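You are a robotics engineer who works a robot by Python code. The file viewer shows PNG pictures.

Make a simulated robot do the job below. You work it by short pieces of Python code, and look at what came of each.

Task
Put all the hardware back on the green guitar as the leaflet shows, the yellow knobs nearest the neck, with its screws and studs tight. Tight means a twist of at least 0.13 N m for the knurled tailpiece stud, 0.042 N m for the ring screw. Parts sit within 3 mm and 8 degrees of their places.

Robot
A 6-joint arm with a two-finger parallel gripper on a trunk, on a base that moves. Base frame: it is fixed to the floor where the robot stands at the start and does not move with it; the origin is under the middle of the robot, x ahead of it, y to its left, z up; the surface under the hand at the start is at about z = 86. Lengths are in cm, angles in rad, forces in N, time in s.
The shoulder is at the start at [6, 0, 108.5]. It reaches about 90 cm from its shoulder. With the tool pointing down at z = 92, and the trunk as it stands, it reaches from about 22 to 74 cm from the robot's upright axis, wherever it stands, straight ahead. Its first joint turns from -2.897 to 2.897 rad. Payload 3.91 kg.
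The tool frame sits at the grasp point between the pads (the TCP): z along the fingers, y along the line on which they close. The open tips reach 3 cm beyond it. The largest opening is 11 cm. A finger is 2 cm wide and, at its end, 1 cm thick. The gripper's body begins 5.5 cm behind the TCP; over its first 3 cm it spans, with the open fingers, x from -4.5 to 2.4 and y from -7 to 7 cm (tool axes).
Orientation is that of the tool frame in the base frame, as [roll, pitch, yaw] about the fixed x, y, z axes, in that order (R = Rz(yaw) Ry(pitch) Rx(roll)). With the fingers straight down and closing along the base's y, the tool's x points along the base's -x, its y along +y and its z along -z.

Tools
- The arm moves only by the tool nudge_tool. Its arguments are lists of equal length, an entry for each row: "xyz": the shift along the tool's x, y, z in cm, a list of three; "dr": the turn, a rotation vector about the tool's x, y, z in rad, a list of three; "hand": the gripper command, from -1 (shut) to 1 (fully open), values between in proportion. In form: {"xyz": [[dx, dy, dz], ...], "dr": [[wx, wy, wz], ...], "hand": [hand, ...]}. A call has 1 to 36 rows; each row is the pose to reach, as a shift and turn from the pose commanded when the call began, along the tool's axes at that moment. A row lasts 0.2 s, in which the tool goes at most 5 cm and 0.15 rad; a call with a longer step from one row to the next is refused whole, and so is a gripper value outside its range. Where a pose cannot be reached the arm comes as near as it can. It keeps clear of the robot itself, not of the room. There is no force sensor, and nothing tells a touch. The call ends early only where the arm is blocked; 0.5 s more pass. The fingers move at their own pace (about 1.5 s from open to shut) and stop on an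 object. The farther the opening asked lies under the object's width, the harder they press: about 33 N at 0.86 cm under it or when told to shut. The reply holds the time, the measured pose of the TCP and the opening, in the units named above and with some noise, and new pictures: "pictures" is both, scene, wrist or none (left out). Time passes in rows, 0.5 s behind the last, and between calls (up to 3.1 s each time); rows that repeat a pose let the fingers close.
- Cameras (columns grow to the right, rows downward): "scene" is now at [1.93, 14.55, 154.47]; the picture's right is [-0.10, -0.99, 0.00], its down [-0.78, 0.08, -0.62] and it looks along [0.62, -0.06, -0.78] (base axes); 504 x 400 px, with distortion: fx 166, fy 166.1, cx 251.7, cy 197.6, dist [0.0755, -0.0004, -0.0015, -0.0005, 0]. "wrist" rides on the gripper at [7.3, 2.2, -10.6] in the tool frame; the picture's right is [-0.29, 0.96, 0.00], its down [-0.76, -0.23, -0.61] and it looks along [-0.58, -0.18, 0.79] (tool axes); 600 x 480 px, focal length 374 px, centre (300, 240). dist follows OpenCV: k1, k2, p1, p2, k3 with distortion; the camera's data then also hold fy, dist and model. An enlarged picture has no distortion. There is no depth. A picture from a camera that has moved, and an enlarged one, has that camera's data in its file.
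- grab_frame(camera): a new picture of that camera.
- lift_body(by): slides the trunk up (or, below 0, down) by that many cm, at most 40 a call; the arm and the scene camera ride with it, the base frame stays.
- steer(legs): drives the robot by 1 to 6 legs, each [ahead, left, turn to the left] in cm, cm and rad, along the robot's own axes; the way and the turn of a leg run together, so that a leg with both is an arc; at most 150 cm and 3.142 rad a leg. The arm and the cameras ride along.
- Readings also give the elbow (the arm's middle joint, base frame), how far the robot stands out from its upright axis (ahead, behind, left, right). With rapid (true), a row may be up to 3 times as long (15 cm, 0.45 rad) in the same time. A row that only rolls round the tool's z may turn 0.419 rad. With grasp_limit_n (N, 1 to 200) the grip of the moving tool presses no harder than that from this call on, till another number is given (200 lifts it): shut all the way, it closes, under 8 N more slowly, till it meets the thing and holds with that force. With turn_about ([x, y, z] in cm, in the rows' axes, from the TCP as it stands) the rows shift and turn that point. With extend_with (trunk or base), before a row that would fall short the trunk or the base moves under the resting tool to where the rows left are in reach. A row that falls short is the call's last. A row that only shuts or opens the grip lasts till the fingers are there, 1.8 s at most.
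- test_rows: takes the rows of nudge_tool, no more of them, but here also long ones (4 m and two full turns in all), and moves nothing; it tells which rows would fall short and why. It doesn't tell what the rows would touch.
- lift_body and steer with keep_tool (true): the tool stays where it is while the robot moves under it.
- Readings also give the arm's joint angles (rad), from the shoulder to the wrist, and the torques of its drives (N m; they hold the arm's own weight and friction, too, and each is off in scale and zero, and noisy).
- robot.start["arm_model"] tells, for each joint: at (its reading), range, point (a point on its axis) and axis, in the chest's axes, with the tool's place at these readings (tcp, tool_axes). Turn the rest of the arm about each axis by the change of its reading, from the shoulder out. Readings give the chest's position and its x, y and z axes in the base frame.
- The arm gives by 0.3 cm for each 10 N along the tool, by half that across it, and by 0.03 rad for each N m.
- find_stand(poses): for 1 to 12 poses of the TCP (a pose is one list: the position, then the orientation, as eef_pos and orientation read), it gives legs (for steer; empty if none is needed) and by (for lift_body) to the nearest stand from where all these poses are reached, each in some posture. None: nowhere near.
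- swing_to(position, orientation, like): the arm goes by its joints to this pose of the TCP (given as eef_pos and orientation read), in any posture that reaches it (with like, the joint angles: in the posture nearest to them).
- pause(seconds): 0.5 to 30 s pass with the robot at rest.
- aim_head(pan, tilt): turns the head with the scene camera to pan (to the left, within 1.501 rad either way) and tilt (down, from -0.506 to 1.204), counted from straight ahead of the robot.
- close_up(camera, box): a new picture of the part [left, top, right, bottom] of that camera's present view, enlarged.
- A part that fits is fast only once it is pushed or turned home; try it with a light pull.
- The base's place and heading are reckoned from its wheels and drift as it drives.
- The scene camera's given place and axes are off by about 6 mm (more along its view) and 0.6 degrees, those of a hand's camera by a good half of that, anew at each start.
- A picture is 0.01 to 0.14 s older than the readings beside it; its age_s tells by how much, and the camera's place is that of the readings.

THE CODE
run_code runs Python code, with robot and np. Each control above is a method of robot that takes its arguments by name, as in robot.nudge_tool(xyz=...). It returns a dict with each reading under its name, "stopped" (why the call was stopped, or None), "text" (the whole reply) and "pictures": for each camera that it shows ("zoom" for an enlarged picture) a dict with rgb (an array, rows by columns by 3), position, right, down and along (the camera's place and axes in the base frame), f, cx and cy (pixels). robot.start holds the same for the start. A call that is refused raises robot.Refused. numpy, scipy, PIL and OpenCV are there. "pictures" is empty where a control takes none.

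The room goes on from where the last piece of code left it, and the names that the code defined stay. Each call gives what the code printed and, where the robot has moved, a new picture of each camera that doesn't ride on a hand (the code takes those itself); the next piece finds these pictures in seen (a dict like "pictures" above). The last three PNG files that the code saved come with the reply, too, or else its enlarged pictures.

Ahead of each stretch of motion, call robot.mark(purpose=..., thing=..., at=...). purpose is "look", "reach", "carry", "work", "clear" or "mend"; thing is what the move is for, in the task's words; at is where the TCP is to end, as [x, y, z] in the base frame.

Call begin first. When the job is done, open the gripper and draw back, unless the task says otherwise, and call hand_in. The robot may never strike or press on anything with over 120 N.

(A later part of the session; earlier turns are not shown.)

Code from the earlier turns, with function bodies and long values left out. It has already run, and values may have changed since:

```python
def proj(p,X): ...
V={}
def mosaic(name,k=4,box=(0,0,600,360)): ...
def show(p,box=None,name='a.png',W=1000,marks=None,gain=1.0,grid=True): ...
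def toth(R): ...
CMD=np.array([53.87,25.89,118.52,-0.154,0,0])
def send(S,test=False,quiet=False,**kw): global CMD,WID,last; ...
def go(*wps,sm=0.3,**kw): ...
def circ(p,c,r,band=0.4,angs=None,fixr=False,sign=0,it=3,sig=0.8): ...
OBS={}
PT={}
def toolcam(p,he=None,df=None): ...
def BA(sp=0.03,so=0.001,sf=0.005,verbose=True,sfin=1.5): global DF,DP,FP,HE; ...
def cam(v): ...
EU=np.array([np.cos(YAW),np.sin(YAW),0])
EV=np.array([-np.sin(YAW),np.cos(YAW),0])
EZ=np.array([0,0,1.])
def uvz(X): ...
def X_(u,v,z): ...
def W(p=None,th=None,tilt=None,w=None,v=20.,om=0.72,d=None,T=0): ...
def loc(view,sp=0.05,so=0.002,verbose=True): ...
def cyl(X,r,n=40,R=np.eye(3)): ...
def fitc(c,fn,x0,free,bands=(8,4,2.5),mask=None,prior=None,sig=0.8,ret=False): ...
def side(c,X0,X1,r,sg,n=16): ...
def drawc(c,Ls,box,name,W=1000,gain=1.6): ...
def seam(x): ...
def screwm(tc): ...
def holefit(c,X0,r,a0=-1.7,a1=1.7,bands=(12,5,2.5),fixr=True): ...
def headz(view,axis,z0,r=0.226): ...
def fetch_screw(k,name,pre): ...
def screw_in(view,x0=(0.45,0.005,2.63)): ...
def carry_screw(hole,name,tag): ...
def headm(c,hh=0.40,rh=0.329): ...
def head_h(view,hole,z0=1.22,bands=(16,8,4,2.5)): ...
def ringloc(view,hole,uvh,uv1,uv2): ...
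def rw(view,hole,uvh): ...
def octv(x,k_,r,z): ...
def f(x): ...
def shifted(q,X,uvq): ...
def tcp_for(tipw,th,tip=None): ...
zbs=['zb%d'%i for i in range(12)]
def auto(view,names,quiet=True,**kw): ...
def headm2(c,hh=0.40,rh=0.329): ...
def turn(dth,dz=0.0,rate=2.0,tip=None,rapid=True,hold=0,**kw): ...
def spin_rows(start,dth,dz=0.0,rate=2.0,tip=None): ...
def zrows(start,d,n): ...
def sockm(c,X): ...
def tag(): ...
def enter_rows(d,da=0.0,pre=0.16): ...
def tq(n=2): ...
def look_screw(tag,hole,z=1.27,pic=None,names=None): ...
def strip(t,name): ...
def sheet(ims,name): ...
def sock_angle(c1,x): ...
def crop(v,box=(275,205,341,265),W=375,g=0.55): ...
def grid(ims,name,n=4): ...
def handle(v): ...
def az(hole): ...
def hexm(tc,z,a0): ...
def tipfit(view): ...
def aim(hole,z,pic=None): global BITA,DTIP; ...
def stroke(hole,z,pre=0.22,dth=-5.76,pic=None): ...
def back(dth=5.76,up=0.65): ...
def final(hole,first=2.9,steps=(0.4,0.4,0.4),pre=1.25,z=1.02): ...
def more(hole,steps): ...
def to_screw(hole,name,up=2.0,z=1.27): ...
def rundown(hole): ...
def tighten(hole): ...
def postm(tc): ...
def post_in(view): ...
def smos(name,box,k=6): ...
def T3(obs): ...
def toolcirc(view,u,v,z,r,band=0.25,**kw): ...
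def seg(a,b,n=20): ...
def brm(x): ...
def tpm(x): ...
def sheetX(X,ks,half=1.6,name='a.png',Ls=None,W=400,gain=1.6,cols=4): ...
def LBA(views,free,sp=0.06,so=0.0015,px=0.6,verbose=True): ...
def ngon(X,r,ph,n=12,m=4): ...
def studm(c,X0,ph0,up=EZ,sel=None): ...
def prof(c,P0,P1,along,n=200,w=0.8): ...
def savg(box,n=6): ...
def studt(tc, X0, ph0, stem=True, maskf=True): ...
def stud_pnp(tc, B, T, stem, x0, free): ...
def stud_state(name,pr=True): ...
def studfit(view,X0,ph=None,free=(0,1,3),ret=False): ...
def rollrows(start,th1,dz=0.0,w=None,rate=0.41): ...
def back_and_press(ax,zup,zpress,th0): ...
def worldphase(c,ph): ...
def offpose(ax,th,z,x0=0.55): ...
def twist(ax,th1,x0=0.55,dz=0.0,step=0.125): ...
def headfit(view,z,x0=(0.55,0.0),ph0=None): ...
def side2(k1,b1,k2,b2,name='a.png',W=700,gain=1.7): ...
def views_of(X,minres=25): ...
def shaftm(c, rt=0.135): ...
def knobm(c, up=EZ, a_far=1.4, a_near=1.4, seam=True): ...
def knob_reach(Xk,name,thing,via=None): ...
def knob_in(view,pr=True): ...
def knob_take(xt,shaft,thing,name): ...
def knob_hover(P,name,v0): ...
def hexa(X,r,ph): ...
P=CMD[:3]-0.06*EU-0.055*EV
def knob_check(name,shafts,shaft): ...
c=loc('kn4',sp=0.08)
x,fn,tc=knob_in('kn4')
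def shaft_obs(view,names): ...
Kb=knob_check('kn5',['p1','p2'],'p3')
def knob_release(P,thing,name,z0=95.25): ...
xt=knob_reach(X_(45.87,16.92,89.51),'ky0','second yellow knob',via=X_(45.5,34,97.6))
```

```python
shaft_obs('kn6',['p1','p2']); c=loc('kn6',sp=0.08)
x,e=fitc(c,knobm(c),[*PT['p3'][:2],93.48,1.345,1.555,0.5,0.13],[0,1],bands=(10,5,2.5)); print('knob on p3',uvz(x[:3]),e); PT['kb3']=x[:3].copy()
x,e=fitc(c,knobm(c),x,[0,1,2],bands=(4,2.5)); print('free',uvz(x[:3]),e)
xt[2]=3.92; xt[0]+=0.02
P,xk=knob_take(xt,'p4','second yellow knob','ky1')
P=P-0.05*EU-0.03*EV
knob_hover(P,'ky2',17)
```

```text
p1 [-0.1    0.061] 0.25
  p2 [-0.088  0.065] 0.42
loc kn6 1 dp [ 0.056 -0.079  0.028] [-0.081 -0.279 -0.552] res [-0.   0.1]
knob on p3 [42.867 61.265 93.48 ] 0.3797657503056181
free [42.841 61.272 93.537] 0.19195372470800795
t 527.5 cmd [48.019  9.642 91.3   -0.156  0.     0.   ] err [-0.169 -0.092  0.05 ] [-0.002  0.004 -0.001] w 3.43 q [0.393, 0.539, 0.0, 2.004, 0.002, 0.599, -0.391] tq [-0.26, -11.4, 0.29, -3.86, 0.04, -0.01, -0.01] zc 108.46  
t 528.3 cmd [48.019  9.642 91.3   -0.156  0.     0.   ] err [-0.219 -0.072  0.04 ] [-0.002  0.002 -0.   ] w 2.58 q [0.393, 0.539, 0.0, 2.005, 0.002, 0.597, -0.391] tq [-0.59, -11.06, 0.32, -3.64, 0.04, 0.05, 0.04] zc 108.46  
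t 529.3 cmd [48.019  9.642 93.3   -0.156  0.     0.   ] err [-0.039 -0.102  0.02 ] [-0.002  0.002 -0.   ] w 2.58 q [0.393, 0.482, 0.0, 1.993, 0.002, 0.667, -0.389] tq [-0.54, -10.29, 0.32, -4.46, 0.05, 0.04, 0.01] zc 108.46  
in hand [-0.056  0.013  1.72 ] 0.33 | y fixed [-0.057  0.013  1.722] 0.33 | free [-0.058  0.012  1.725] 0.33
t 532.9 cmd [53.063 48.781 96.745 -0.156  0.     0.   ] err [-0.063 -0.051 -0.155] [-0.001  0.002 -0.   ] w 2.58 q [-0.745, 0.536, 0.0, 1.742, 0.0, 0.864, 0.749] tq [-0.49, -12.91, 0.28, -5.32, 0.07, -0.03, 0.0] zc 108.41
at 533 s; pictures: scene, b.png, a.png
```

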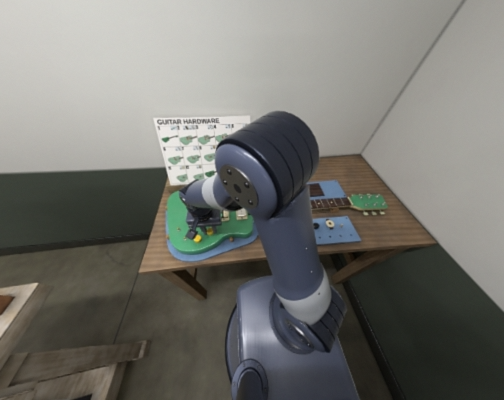

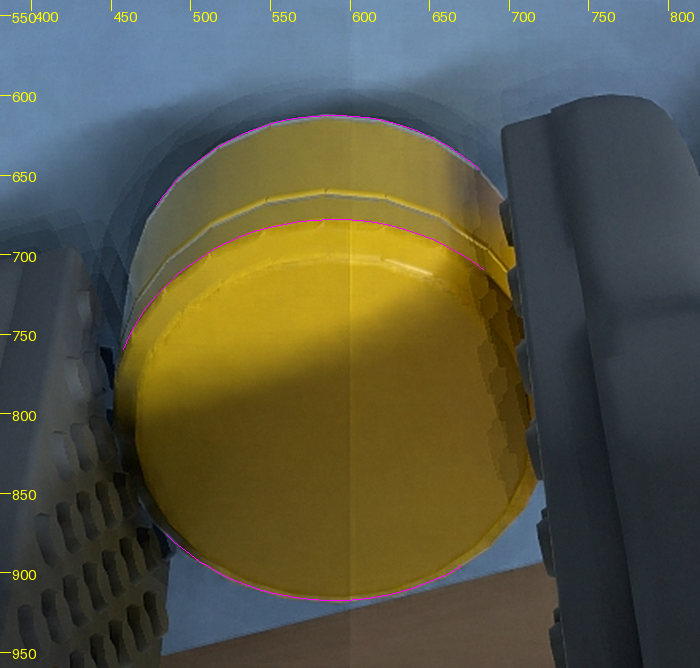

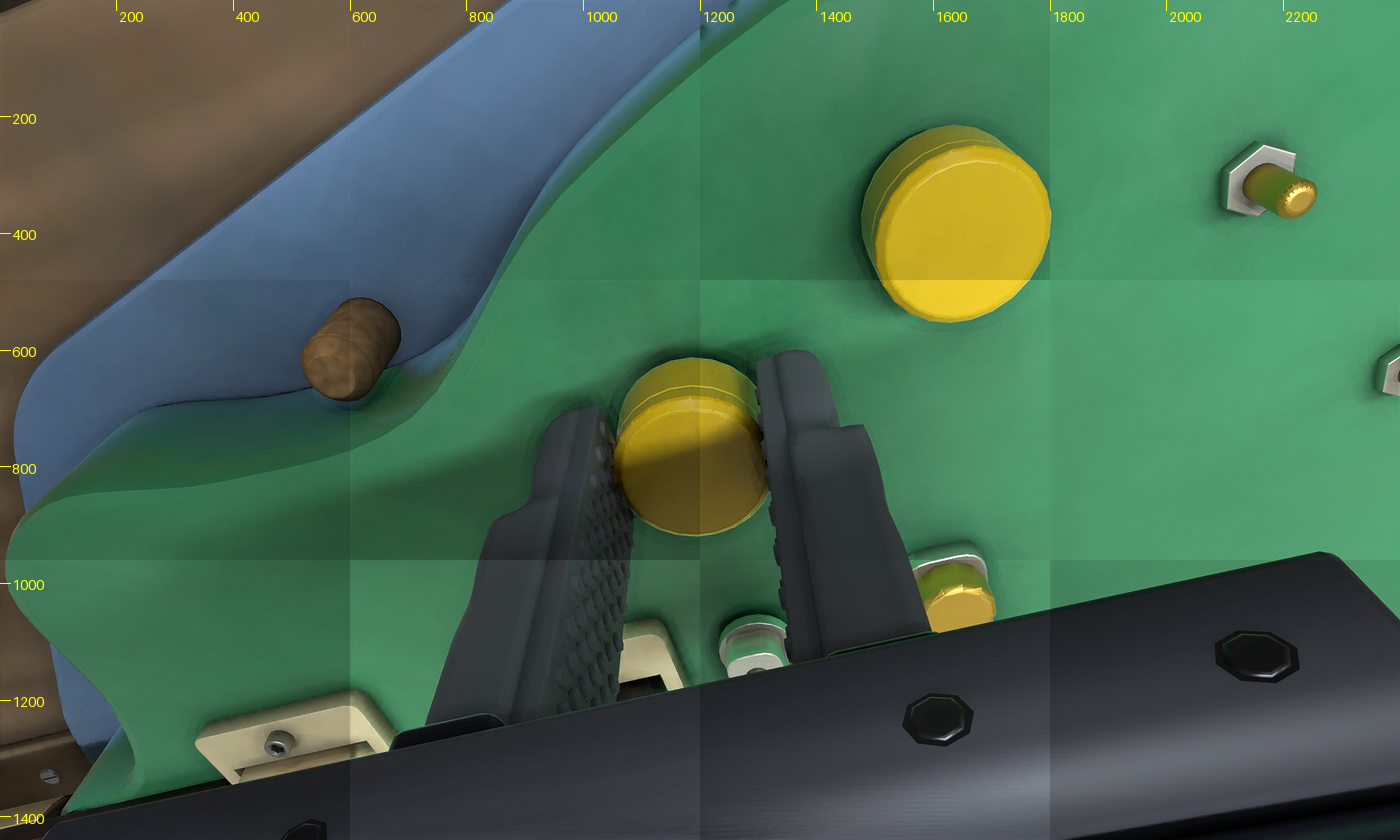

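```python
PT['kb3']=np.r_[PT['p3'][:2],93.52]
def knob_obs(view,names):
    c=cam(view)
    for n in names:
        x,e=fitc(c,knobm(c),[*PT[n],1.345,1.555,0.5,0.13],[0,1],bands=(16,8,4,2.5)); print(' ',n,(uvz(x[:3])-uvz(PT[n]))[:2],round(e,2))
        if e<0.5: OBS[(view,n)]=proj(c,x[:3])
shaft_obs('ky2',['p2']); knob_obs('ky2',['kb3']); c=loc('ky2',sp=0.08)
x,fn,tc=knob_in('ky2')
Kb=c['tool']+c['toolR']@(x[:3]+1.555*EZ); print('knob bottom',uvz(Kb),'shaft',uvz(PT['p4']),'tool',uvz(c['tool']),toth(c['toolR']))
# ring screw head height from earlier views
for k in ('ph2','br3','br5'):
    cc=cam(k); 
    try: X,r,e=circ(cc,np.r_[PT['s4'][:2],92.55],0.33,band=0.2); print(k,uvz(X),r,e)
    except Exception as ex: pass
sheetX(np.r_[PT['s4'][:2],92.5],['ph2','pc2','ky2'],half=0.8,Ls=[cyl(np.r_[PT['s4'][:2],92.55],0.3),cyl(np.r_[PT['s4'][:2],92.15],0.35)],name='b.png')
```

```text
p2 [0.074 0.185] 0.28
  kb3 [0.044 0.133] 0.74
loc ky2 1 dp [-0.05  -0.125 -0.082] [-0.694  0.142  0.258] res [-0.1 -0. ]
in hand [-0.066  0.011  1.72 ] 0.38 | y fixed [-0.038  0.013  1.662] 0.23 | free [-0.029  0.026  1.64 ] 0.16
knob bottom [44.822 56.295 93.334] shaft [44.82  56.363 93.055] tool [44.751 56.285 96.609] [-0.16  -0.001 -0.002]
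ph2 [50.978 43.419 92.55 ] 0.28944544427771157 0.006131461136988092
br3 [50.932 43.363 92.55 ] 0.32972231045384076 0.008794437375515142
br5 [50.987 43.42  92.55 ] 0.29056726783839676 0.00660717571107404
at 533 s; pictures: b.png
```

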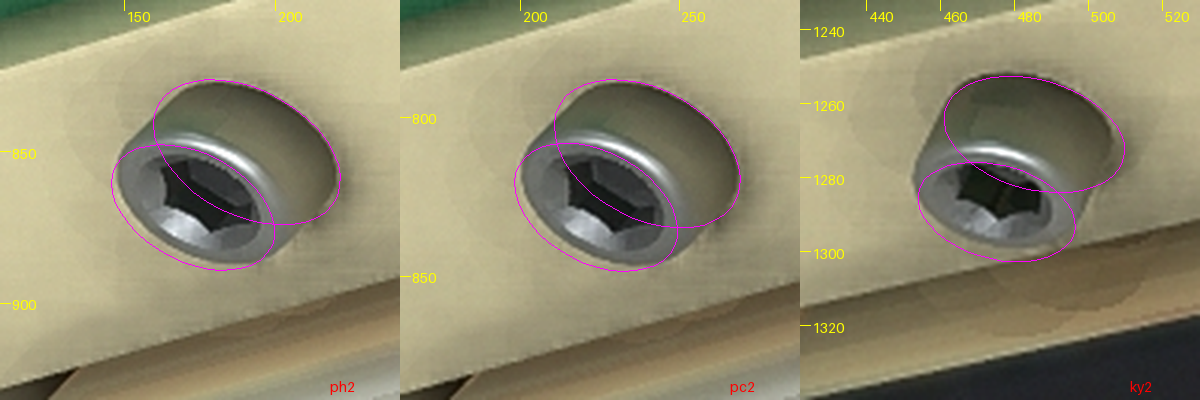

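```python
PT['s4t']=np.r_[PT['s4'][:2],92.48]
OBS[('ky2','s4t')]=proj(c,np.r_[PT['s4'][:2],92.55])+np.array([-2,-3.5])
c=loc('ky2',sp=0.08)
shaft_obs('ky2',['p2']); 
x,e=fitc(c,knobm(c),[*PT['kb3'],1.345,1.555,0.5,0.13],[0,1],bands=(5,3,2)); print(uvz(x[:3]),e); OBS[('ky2','kb3')]=proj(c,x[:3])
c=loc('ky2',sp=0.08)
drawc(c,knobm(c)([*PT['kb3'],1.345,1.555,0.5,0.13]),(1450,190,1830,570),'b.png',W=700,gain=1.2)
for xx in ([-0.038,0.013,1.662],):
    Kb=c['tool']+c['toolR']@(np.array(xx)+1.555*EZ); print('knob bottom',uvz(Kb),'shaft',uvz(PT['p4']),'tool',uvz(c['tool']),uvz(CMD[:3]))
```

```text
loc ky2 2 dp [-0.022 -0.107 -0.115] [-0.966  0.046  1.171] res [-0.1 -0.1  0.1  0. ]
  p2 [0.004 0.004] 0.37
[42.848 61.271 93.52 ] 0.2679073565649163
loc ky2 3 dp [-0.023 -0.111 -0.115] [-0.863  0.222  1.408] res [-0.1 -0.2  0.   0.   0.   0.1]
knob bottom [44.819 56.314 93.359] shaft [44.82  56.363 93.055] tool [44.776 56.303 96.576] [44.84  56.433 96.745]
at 533 s; pictures: b.png
```

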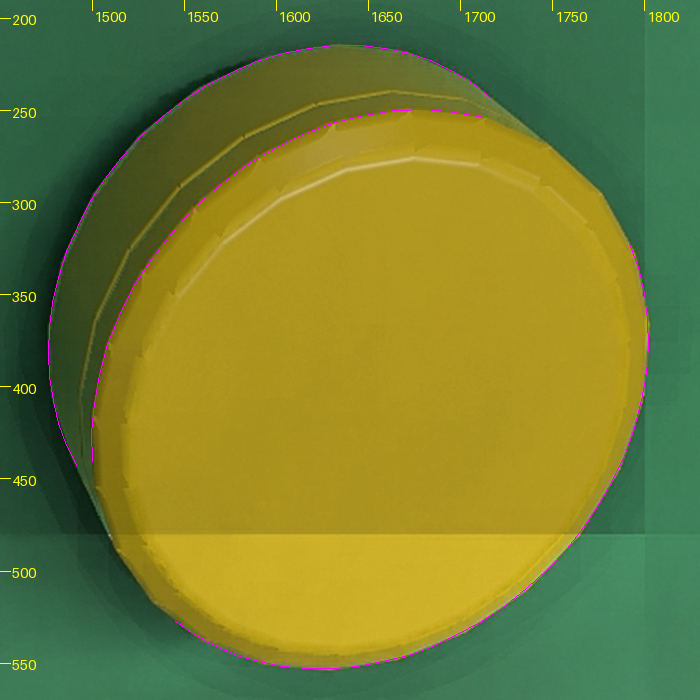

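```python
P=CMD[:3]+0.045*EV
robot.mark(purpose='work',thing='second yellow knob',at=list(P-1.75*EZ))
go(W(p=P-0.15*EZ,v=2),W(p=P-1.78*EZ,v=2))
mosaic('ky3',4,(0,0,600,360)); shaft_obs('ky3',['p2']); loc('ky3',sp=0.08,verbose=False); knob_obs('ky3',['kb3']); c=loc('ky3',sp=0.08)
x,fn,tc=knob_in('ky3'); print('knob bottom',uvz(c['tool']+c['toolR']@(np.array([-0.038,0.013,1.662])+1.555*EZ)))
show(V['ky3'],None,'a.png',1200,gain=1.4)
```

```text
t 534.3 cmd [53.07  48.826 94.965 -0.156  0.     0.   ] err [0.14  0.014 0.215] [-0.002  0.004 -0.001] w 2.58 q [-0.745, 0.569, 0.0, 1.749, 0.002, 0.824, 0.749] tq [-0.47, -8.59, 0.28, -3.39, -0.14, -0.33, 0.06] zc 108.44  
  p2 [0.019 0.062] 0.24
  kb3 [-0.008 -0.004] 0.28
loc ky3 2 dp [ 0.004 -0.036 -0.034] [-0.552  0.188  0.698] res [-0.1 -0.2  0.   0.1]
in hand [-0.067  0.005  1.72 ] 0.43 | y fixed [-0.036  0.013  1.656] 0.25 | free [-0.027  0.024  1.637] 0.18
knob bottom [44.852 56.351 91.948]
at 534 s; pictures: scene, a.png
```

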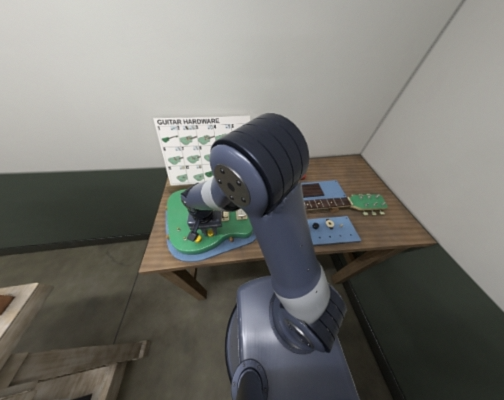

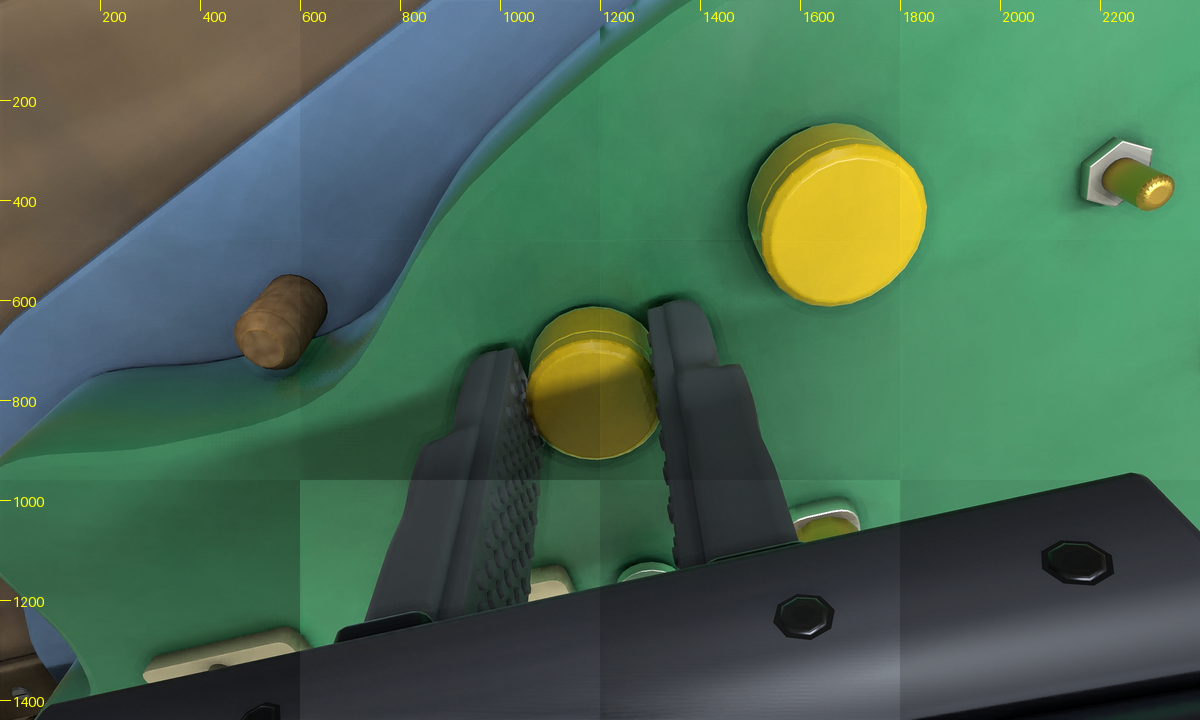

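```python
knob_release(P,'second yellow knob','ky4')
PT['kb4']=np.r_[PT['p4'][:2],93.52]
xt=knob_reach(PT['k1'],'kk0','first black knob',via=X_(45.8,36,97.6))
```

```text
t 535.2 cmd [53.07  48.826 95.25  -0.156  0.     0.   ] err [ 0.04   0.004 -0.14 ] [-0.002  0.    -0.   ] w 3.41 q [-0.747, 0.571, 0.0, 1.745, -0.002, 0.827, 0.752] tq [-0.57, -13.07, 0.38, -5.29, 0.06, -0.03, 0.0] zc 108.41  
t 536.1 cmd [53.07  48.826 98.    -0.156  0.     0.   ] err [-0.06   0.054 -0.06 ] [-0.002  0.    -0.   ] w 3.41 q [-0.749, 0.511, 0.0, 1.728, 0.0, 0.901, 0.754] tq [-0.62, -11.68, 0.31, -5.89, 0.04, 0.08, 0.01] zc 108.41  
t 539.5 cmd [49.44  14.03  93.5   -0.156  0.     0.   ] err [-0.   -0.    0.07] [-0.001  0.    -0.   ] w 3.41 q [0.248, 0.463, 0.0, 2.018, -0.002, 0.661, -0.243] tq [0.04, -10.01, 0.23, -3.81, 0.07, -0.02, -0.03] zc 108.51  
[46.542 21.497 89.51 ] 0.35 in tool [-0.03  -0.115  4.012]
at 539 s; pictures: scene, c.png, b.png
```

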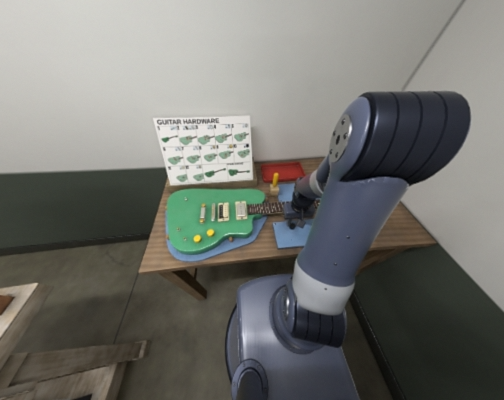

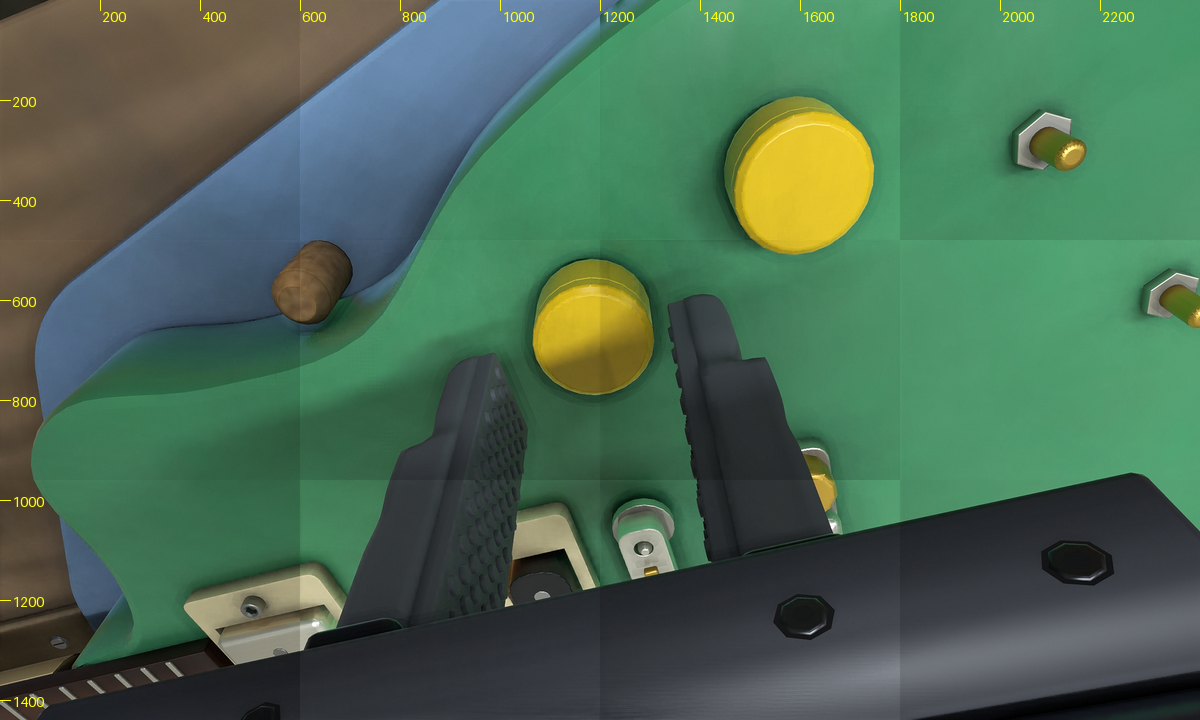

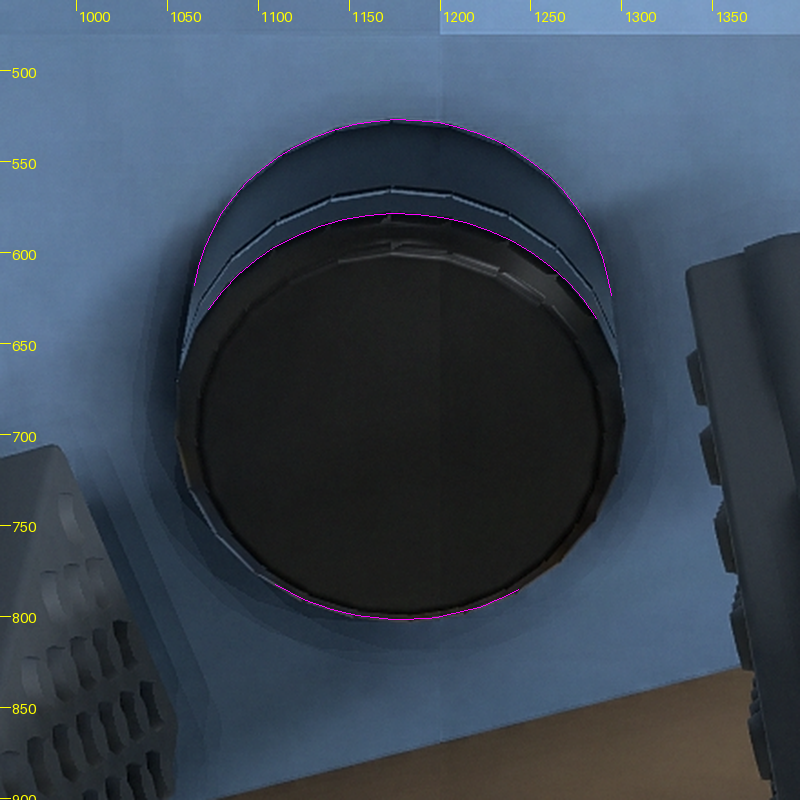

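```python
xt=np.array([0.03,-0.095,3.88])
P,xk=knob_take(xt,'p1','first black knob','kk1')
P=P-0.03*EU-0.01*EV
knob_hover(P,'kk2',21.5)
```

```text
t 540.6 cmd [49.394 13.928 91.34  -0.156  0.     0.   ] err [ 0.106  0.002 -0.07 ] [-0.004 -0.     0.002] w 3.41 q [0.253, 0.529, 0.0, 2.028, -0.002, 0.586, -0.248] tq [-0.16, -11.26, 0.3, -4.04, -0.01, 0.0, -0.01] zc 108.51  
t 541.4 cmd [49.394 13.928 91.34  -0.156  0.     0.   ] err [-0.044  0.052  0.05 ] [-0.004 -0.002  0.002] w 2.6 q [0.255, 0.525, 0.0, 2.026, -0.002, 0.59, -0.248] tq [-0.65, -10.46, 0.3, -3.89, -0.01, 0.03, 0.04] zc 108.52  
t 542.4 cmd [49.394 13.928 93.34  -0.156  0.     0.   ] err [ 0.026 -0.158 -0.14 ] [-0.004 -0.002  0.002] w 2.6 q [0.255, 0.469, 0.0, 2.018, -0.002, 0.653, -0.25] tq [-1.21, -10.19, 0.15, -4.41, -0.01, 0.13, 0.07] zc 108.51  
in hand [-0.046  0.023  1.72 ] 0.56 | y fixed [-0.075  0.013  1.783] 0.43 | free [-0.136 -0.02   1.912] 0.51
t 546.4 cmd [58.691 61.269 96.745 -0.156  0.     0.   ] err [ 0.039 -0.119 -0.145] [-0.004 -0.002  0.002] w 2.58 q [-0.885, 0.794, 0.0, 1.283, 0.0, 1.066, 0.888] tq [-1.14, -17.75, 0.29, -6.25, 0.03, 0.03, 0.05] zc 108.4
at 546 s; pictures: scene, b.png, a.png
```

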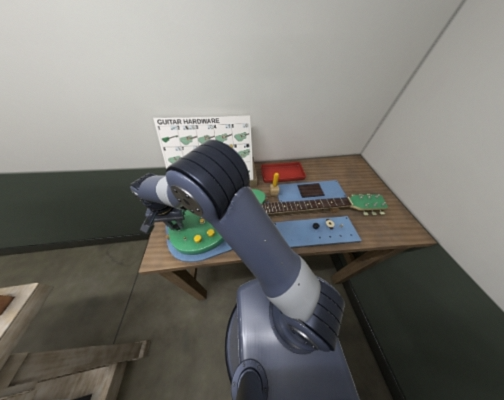

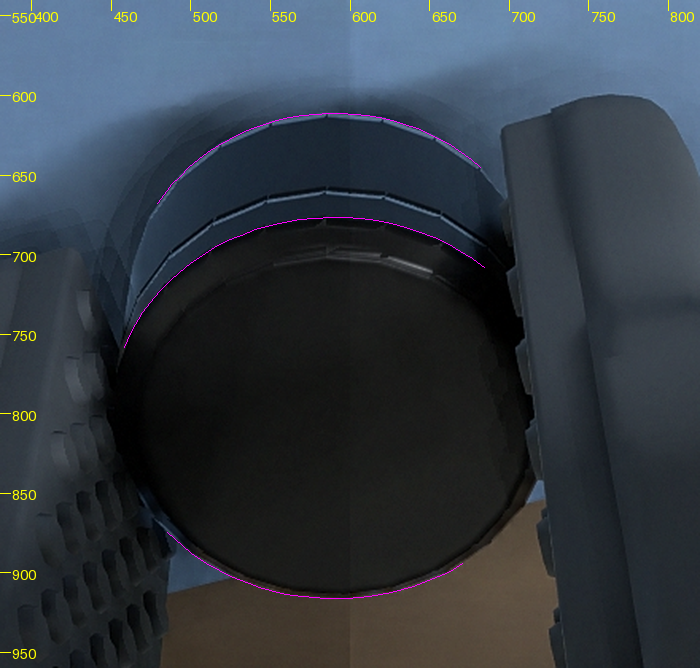

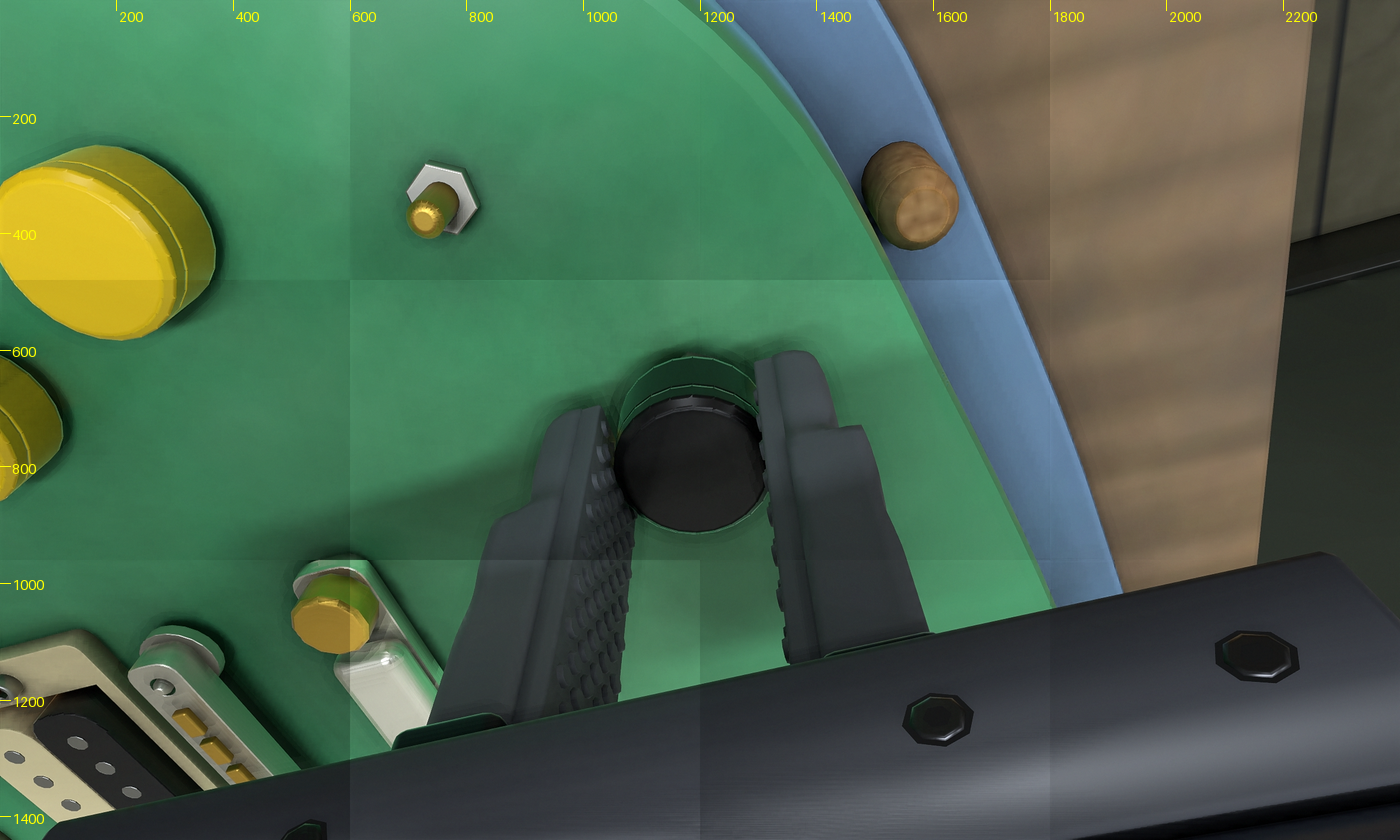

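```python
print(auto('kk2',zbs)); shaft_obs('kk2',['p2']); loc('kk2',sp=0.08); knob_obs('kk2',['kb3']); c=loc('kk2',sp=0.08)
x,fn,tc=knob_in('kk2')
xk=np.array([-0.04,0.013,1.70])
Kb=c['tool']+c['toolR']@(xk+1.555*EZ); print('knob bottom',uvz(Kb),'shaft',uvz(PT['p1']),'tool',uvz(c['tool']),uvz(CMD[:3]))
drawc(tc,fn([*xk,0,0]),(980,540,1420,960),'b.png',W=800,gain=2)
```

```text
6
  p2 [-0.04   0.141] 0.35
loc kk2 7 dp [ 0.021 -0.155 -0.013] [ 0.311  0.336 -0.903] res [ 0.1  0.1  0.2  0.   0.1  0.2  0.  -0.1 -0.3 -0.3 -0.3 -0.1  0.   0.1]
  kb3 [-0.013 -0.021] 0.36
loc kk2 8 dp [ 0.03  -0.172 -0.071] [-1.725 -0.807 -0.992] res [ 0.1  0.1  0.2 -0.1 -0.1  0.2  0.1 -0.  -0.3 -0.2 -0.4 -0.  -0.3 -0.4  0.5  0.4]
in hand [ 0.006 -0.024  1.72 ] 0.79 | y fixed [-0.124  0.013  1.901] 0.59 | free [-0.117 -0.019  1.907] 0.42
knob bottom [48.499 69.496 93.296] shaft [48.419 69.554 93.055] tool [48.461 69.494 96.552] [48.459 69.644 96.745]
at 546 s; pictures: b.png
```

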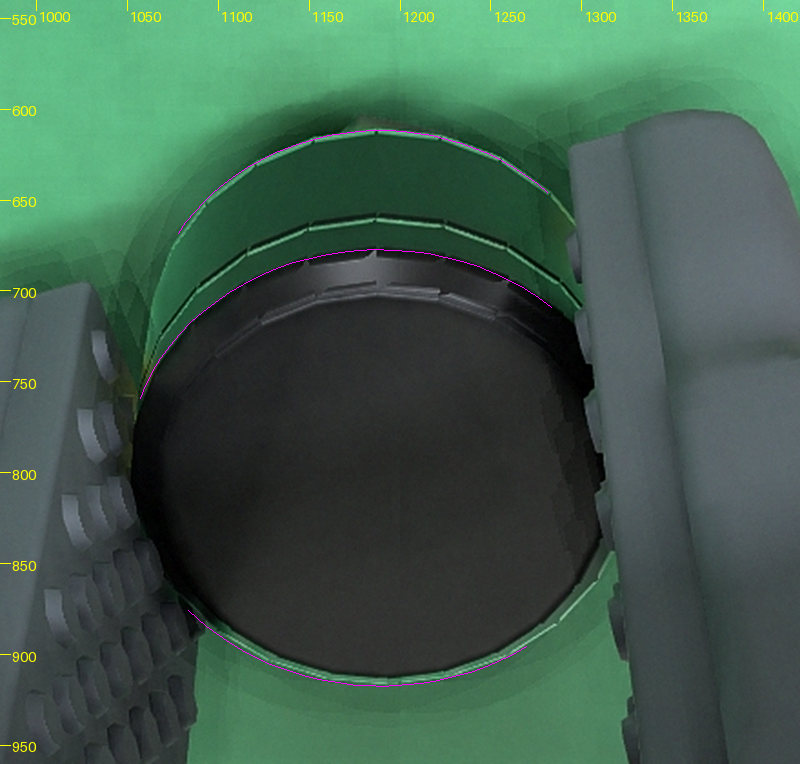

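```python
P=CMD[:3]-0.07*EU+0.05*EV
robot.mark(purpose='work',thing='first black knob',at=list(P-1.72*EZ))
go(W(p=P-0.12*EZ,v=2),W(p=P-1.72*EZ,v=2))
mosaic('kk3',4,(0,0,600,360)); print(auto('kk3',zbs)); shaft_obs('kk3',['p2']); c=loc('kk3',sp=0.08)
print('knob bottom',uvz(c['tool']+c['toolR']@(xk+1.555*EZ)))
tc=toolcam(V['kk3']); drawc(tc,fn([*xk,0,0]),(980,540,1420,960),'b.png',W=700,gain=2)
```

```text
t 547.8 cmd [58.63  61.33  95.025 -0.156  0.     0.   ] err [-0.01  -0.1    0.405] [-0.004 -0.003  0.   ] w 2.58 q [-0.887, 0.815, 0.0, 1.29, 0.0, 1.037, 0.892] tq [-0.45, -12.86, 0.29, -4.69, -0.01, -0.41, -0.01] zc 108.43  
2
  p2 [-0.024 -0.016] 0.35
loc kk3 3 dp [0.022 0.02  0.014] [-0.155 -0.077  0.488] res [ 0.4  0.2 -0.5 -0.1  0.  -0. ]
knob bottom [48.357 69.568 92.085]
at 548 s; pictures: scene, b.png
```

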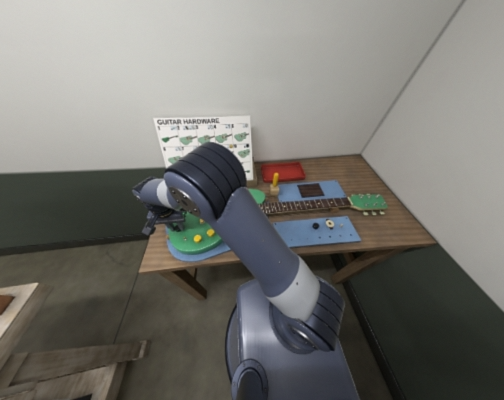

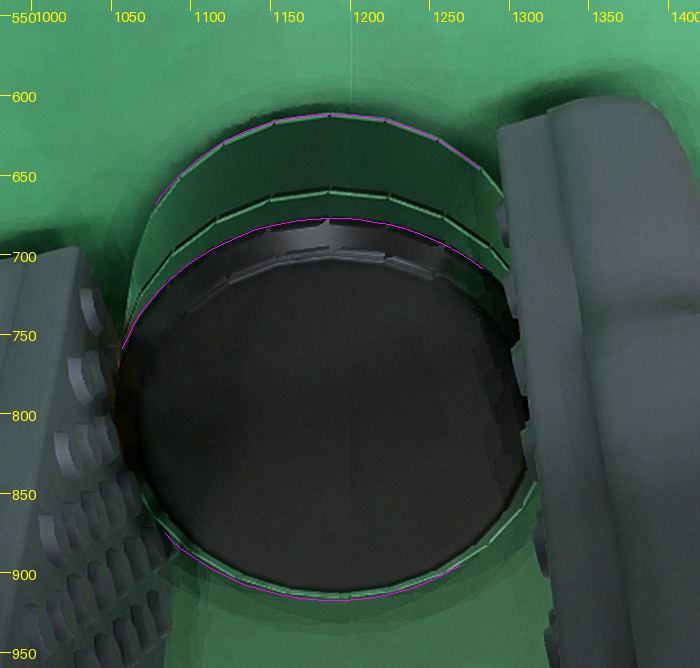

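```python
knob_obs('kk3',['kb3']); c=loc('kk3',sp=0.08,so=0.001)
print('knob bottom',uvz(c['tool']+c['toolR']@(xk+1.555*EZ)), uvz(c['tool']))
for k in ('kk2','kk3'):
    c=loc(k,sp=0.1,so=0.0007,verbose=False); print(k,uvz(c['tool']),DP[k])
c=cam('kk3')
x,e=studfit('kk3',np.r_[PT['bu2'][:2],92.95],free=(0,1,3)); print(uvz(x[:3]),e,uvz(PT['bu2']))
x,e=studfit('kk2',np.r_[PT['bu2'][:2],92.95],free=(0,1,3)); print(uvz(x[:3]),e,uvz(PT['bu2']))
```

```text
kb3 [-0.012 -0.016] 0.26
loc kk3 4 dp [ 0.032  0.007 -0.019] [-1.121 -0.594  0.296] res [ 0.3  0.3 -0.7  0.1 -0.4 -0.6  0.7  0.4]
knob bottom [48.371 69.554 92.053] [48.326 69.546 95.308]
kk2 [48.459 69.5   96.577] [ 0.028 -0.166 -0.046 -0.001 -0.    -0.001]
kk3 [48.326 69.55  95.318] [ 0.033  0.011 -0.009 -0.001 -0.     0.   ]
[51.125 60.392 92.95 ] 0.3791788993667039 [51.101 60.374 91.885]
[51.122 60.395 92.95 ] 0.31820451824404805 [51.101 60.374 91.885]
at 548 s; pictures: none, as the robot has not moved
```

```python
go(W(p=P-1.95*EZ,v=1.5))
mosaic('kk4',4,(0,0,600,360)); print(auto('kk4',zbs)); shaft_obs('kk4',['p2']); loc('kk4',sp=0.08,verbose=False); knob_obs('kk4',['kb3']); c=loc('kk4',sp=0.1,so=0.0007)
print(uvz(c['tool'])); print([(n,OBS[('kk3',n)],OBS[('kk4',n)]) for n in ('p2','kb3')])
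tc=toolcam(V['kk4']); drawc(tc,fn([*xk,0,0]),(980,540,1420,960),'b.png',W=700,gain=2)
```

```text
t 548.7 cmd [58.63  61.33  94.795 -0.156  0.     0.   ] err [-0.01  -0.1    0.635] [-0.004 -0.003  0.   ] w 2.58 q [-0.887, 0.817, 0.0, 1.288, 0.0, 1.037, 0.892] tq [-0.59, -9.32, 0.3, -3.19, 0.07, -0.78, 0.03] zc 108.42  
3
  p2 [-0.025 -0.02 ] 0.28
  kb3 [-0.014 -0.013] 0.32
loc kk4 5 dp [ 0.036  0.011 -0.011] [-0.745 -0.388  0.018] res [ 0.4  0.4 -0.6 -0.1 -0.4  0.2 -0.4 -0.8  1.   0.5]
[48.325 69.551 95.319]
[('p2', array([689.74 , 441.774]), array([689.378, 442.035])), ('kb3', array([ 59.743, 514.114]), array([ 59.426, 514.237]))]
at 549 s; pictures: scene, b.png
```

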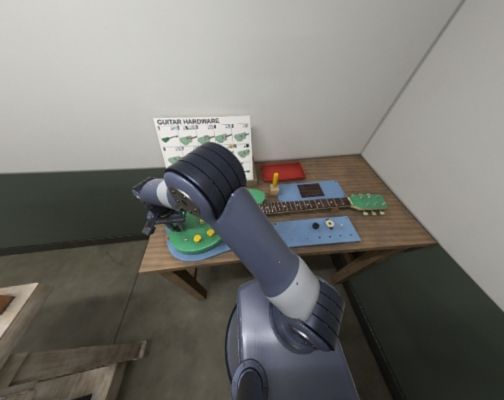

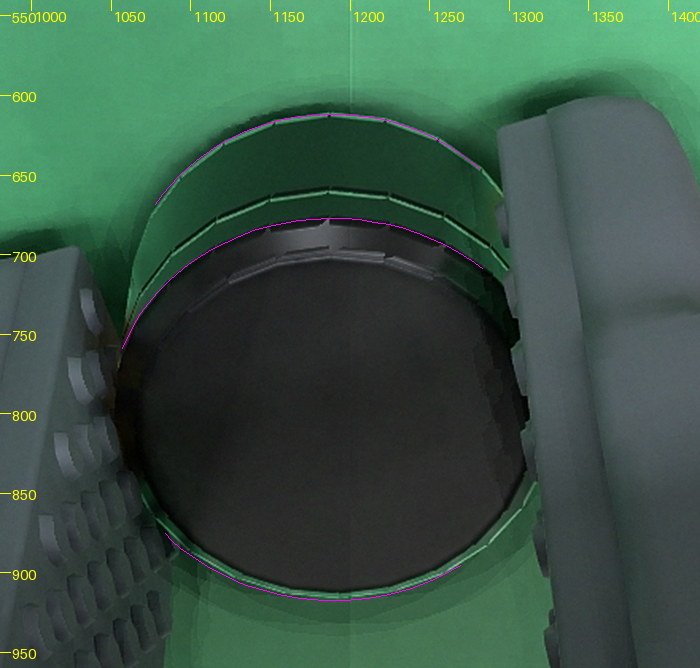

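```python
knob_release(P,'first black knob','kk5',z0=95.35)
PT['kb1']=np.r_[PT['p1'][:2],93.52]
xt=knob_reach(X_(45.75,11.07,89.51),'kl0','second black knob',via=X_(46,32,97.8))
print(auto('kk5',zbs)); shaft_obs('kk5',['p2']); loc('kk5',sp=0.08,verbose=False); knob_obs('kk5',['kb3']); c=loc('kk5',sp=0.08)
x,e=fitc(c,knobm(c),[*PT['kb1'],1.345,1.555,0.5,0.13],[1,2],bands=(8,4,2.5)); print('knob on p1',uvz(x[:3]),e)
show(V['kl0'],None,'a.png',1400,gain=1.4)
```

```text
t 549.6 cmd [58.63  61.33  95.35  -0.156  0.     0.   ] err [-0.02 -0.04 -0.05] [-0.004 -0.001  0.002] w 3.35 q [-0.887, 0.815, 0.0, 1.29, 0.0, 1.037, 0.892] tq [-0.51, -17.64, 0.38, -6.18, 0.04, -0.05, 0.03] zc 108.47  
t 550.7 cmd [58.63  61.33  98.    -0.156  0.     0.   ] err [-0.09  0.06  0.01] [-0.004 -0.001  0.   ] w 3.35 q [-0.887, 0.773, 0.0, 1.274, 0.0, 1.096, 0.892] tq [-1.01, -17.28, 0.27, -6.54, 0.03, 0.03, 0.06] zc 108.47  
t 554.9 cmd [46.996  3.896 93.5   -0.156  0.     0.   ] err [ 0.084 -0.006  0.03 ] [-0.004 -0.     0.002] w 3.35 q [0.545, 0.524, 0.0, 1.911, -0.003, 0.705, -0.538] tq [-0.83, -11.02, 0.22, -4.24, -0.03, -0.03, 0.06] zc 108.42  
[45.757 11.055 89.51 ] 0.37 in tool [0.008 0.003 3.945]
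7
  p2 [-0.011  0.03 ] 0.26
  kb3 [-0.014 -0.02 ] 0.55
loc kk5 8 dp [ 0.013 -0.046 -0.018] [ 0.363  0.549 -1.339] res [ 0.3 -0.1  0.1  0.  -0.1  0.1  0.  -0.2 -0.1  0.  -0.2 -0.3 -0.2  0.1  0.1  0.1]
knob on p1 [48.417 69.57  93.584] 0.719513244637229
at 555 s; pictures: scene, c.png, b.png, a.png
```

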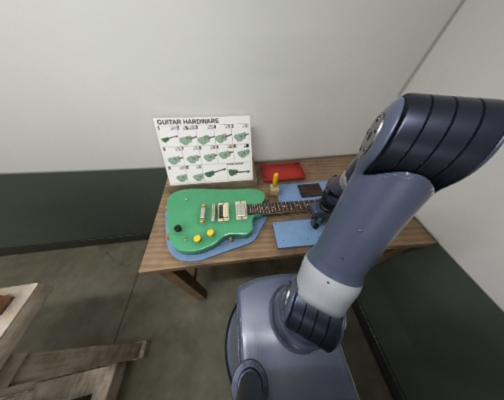

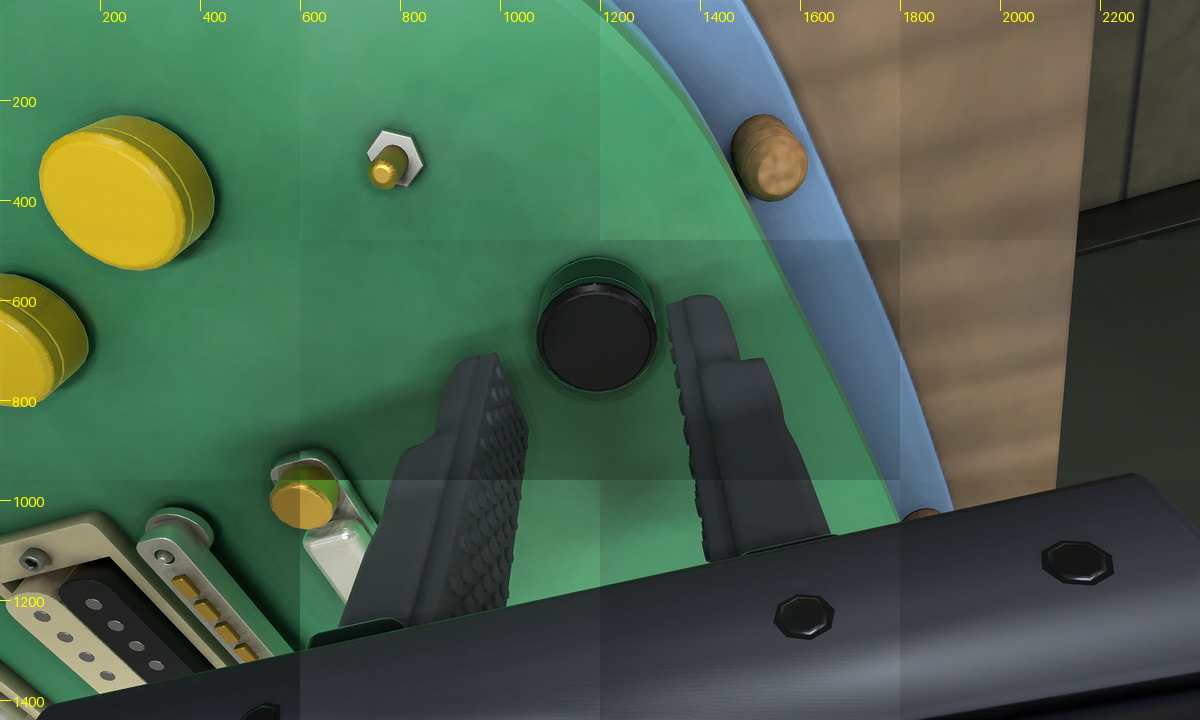

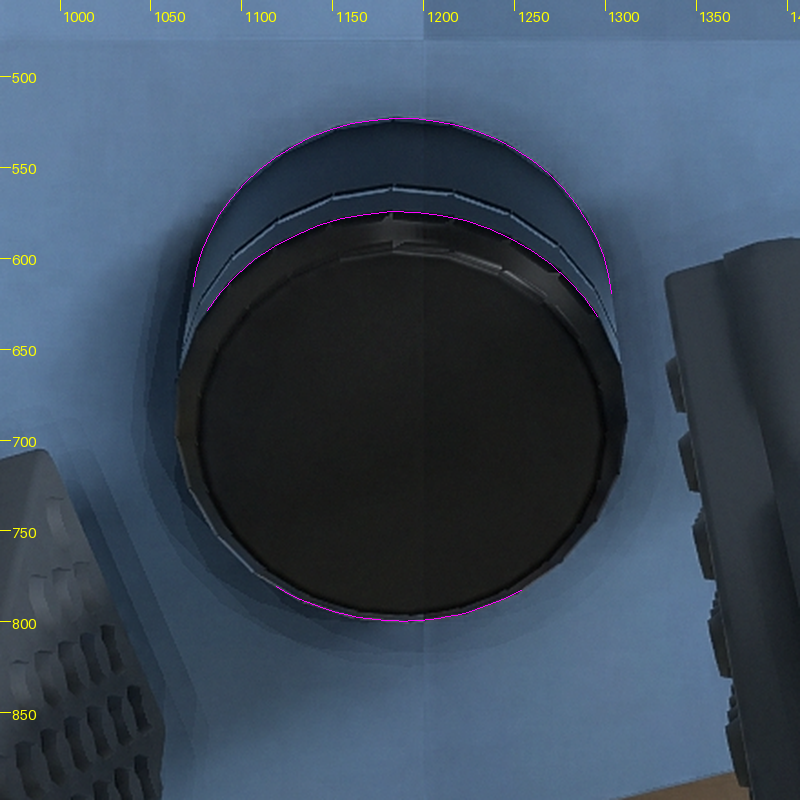

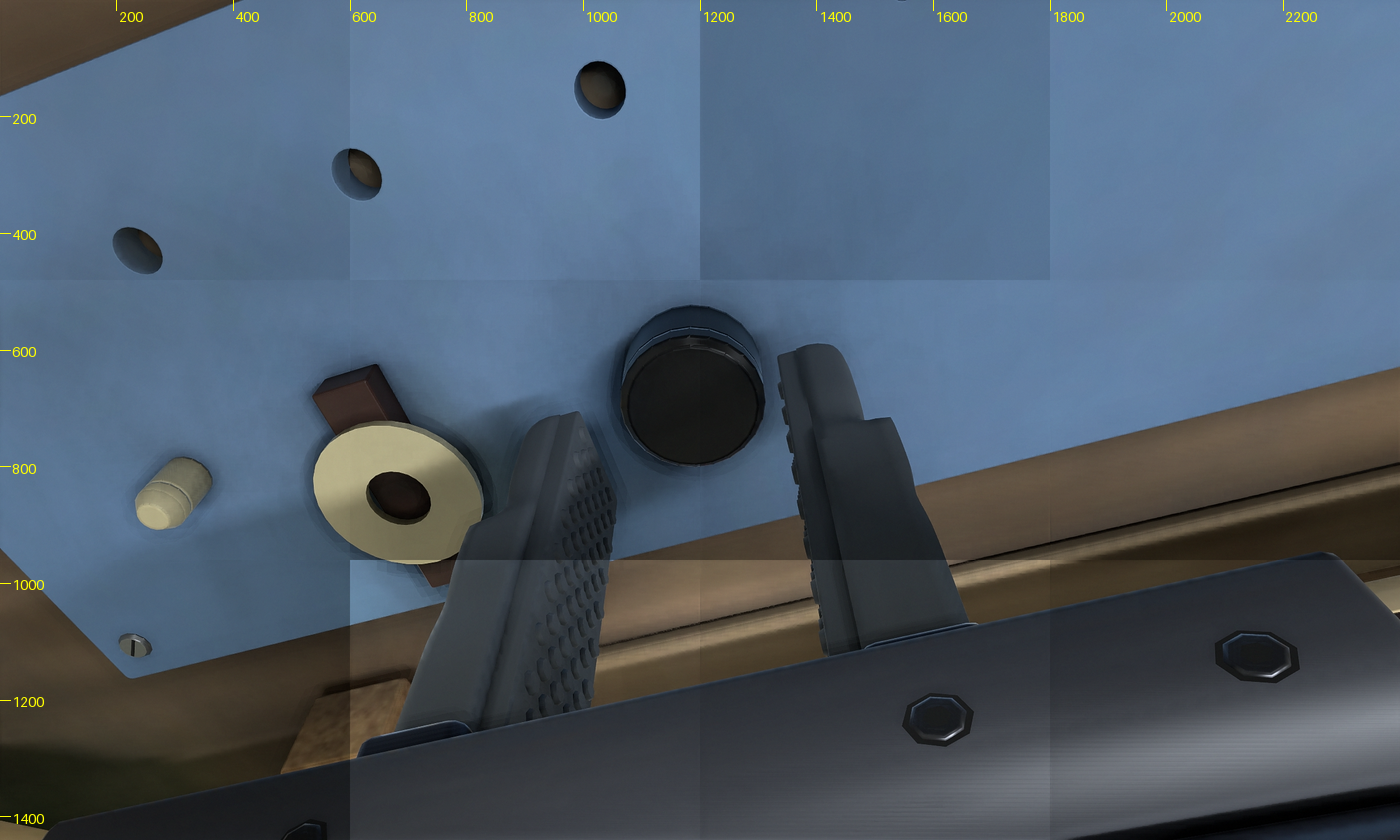

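```python
xt=np.array([0.02,0.005,3.92])
P,xk=knob_take(xt,'p2','second black knob','kl1')
P=P-0.05*EU+0.01*EV
knob_hover(P,'kl2',11)
```

```text
t 556.0 cmd [46.975  3.891 91.3   -0.156  0.     0.   ] err [-0.005 -0.011 -0.12 ] [-0.004 -0.     0.002] w 3.35 q [0.545, 0.583, 0.0, 1.922, -0.003, 0.639, -0.538] tq [-1.09, -12.27, 0.47, -4.29, -0.01, 0.0, 0.06] zc 108.42  
t 557.2 cmd [46.975  3.891 91.3   -0.156  0.     0.   ] err [-0.055 -0.001 -0.15 ] [-0.004 -0.     0.002] w 2.59 q [0.545, 0.583, 0.0, 1.923, -0.003, 0.637, -0.538] tq [-0.65, -11.95, 0.5, -4.13, 0.0, 0.04, 0.04] zc 108.42  
t 558.1 cmd [46.975  3.891 93.3   -0.156  0.     0.   ] err [-0.035  0.139 -0.05 ] [-0.004 -0.     0.002] w 2.59 q [0.545, 0.529, 0.0, 1.913, -0.003, 0.7, -0.536] tq [-0.89, -10.91, 0.27, -4.71, -0.03, 0.09, 0.07] zc 108.42  
in hand [-0.093 -0.014  1.72 ] 0.78 | y fixed [-0.053  0.013  1.657] 0.41 | free [-0.103 -0.017  1.739] 0.77
t 562.6 cmd [53.761 58.928 96.745 -0.156  0.     0.   ] err [ 0.059 -0.108  0.035] [-0.004 -0.     0.002] w 2.59 q [-0.918, 0.679, 0.0, 1.491, 0.0, 0.974, 0.922] tq [-0.37, -15.33, 0.41, -5.97, 0.1, -0.04, 0.0] zc 108.43
at 563 s; pictures: scene, b.png, a.png
```

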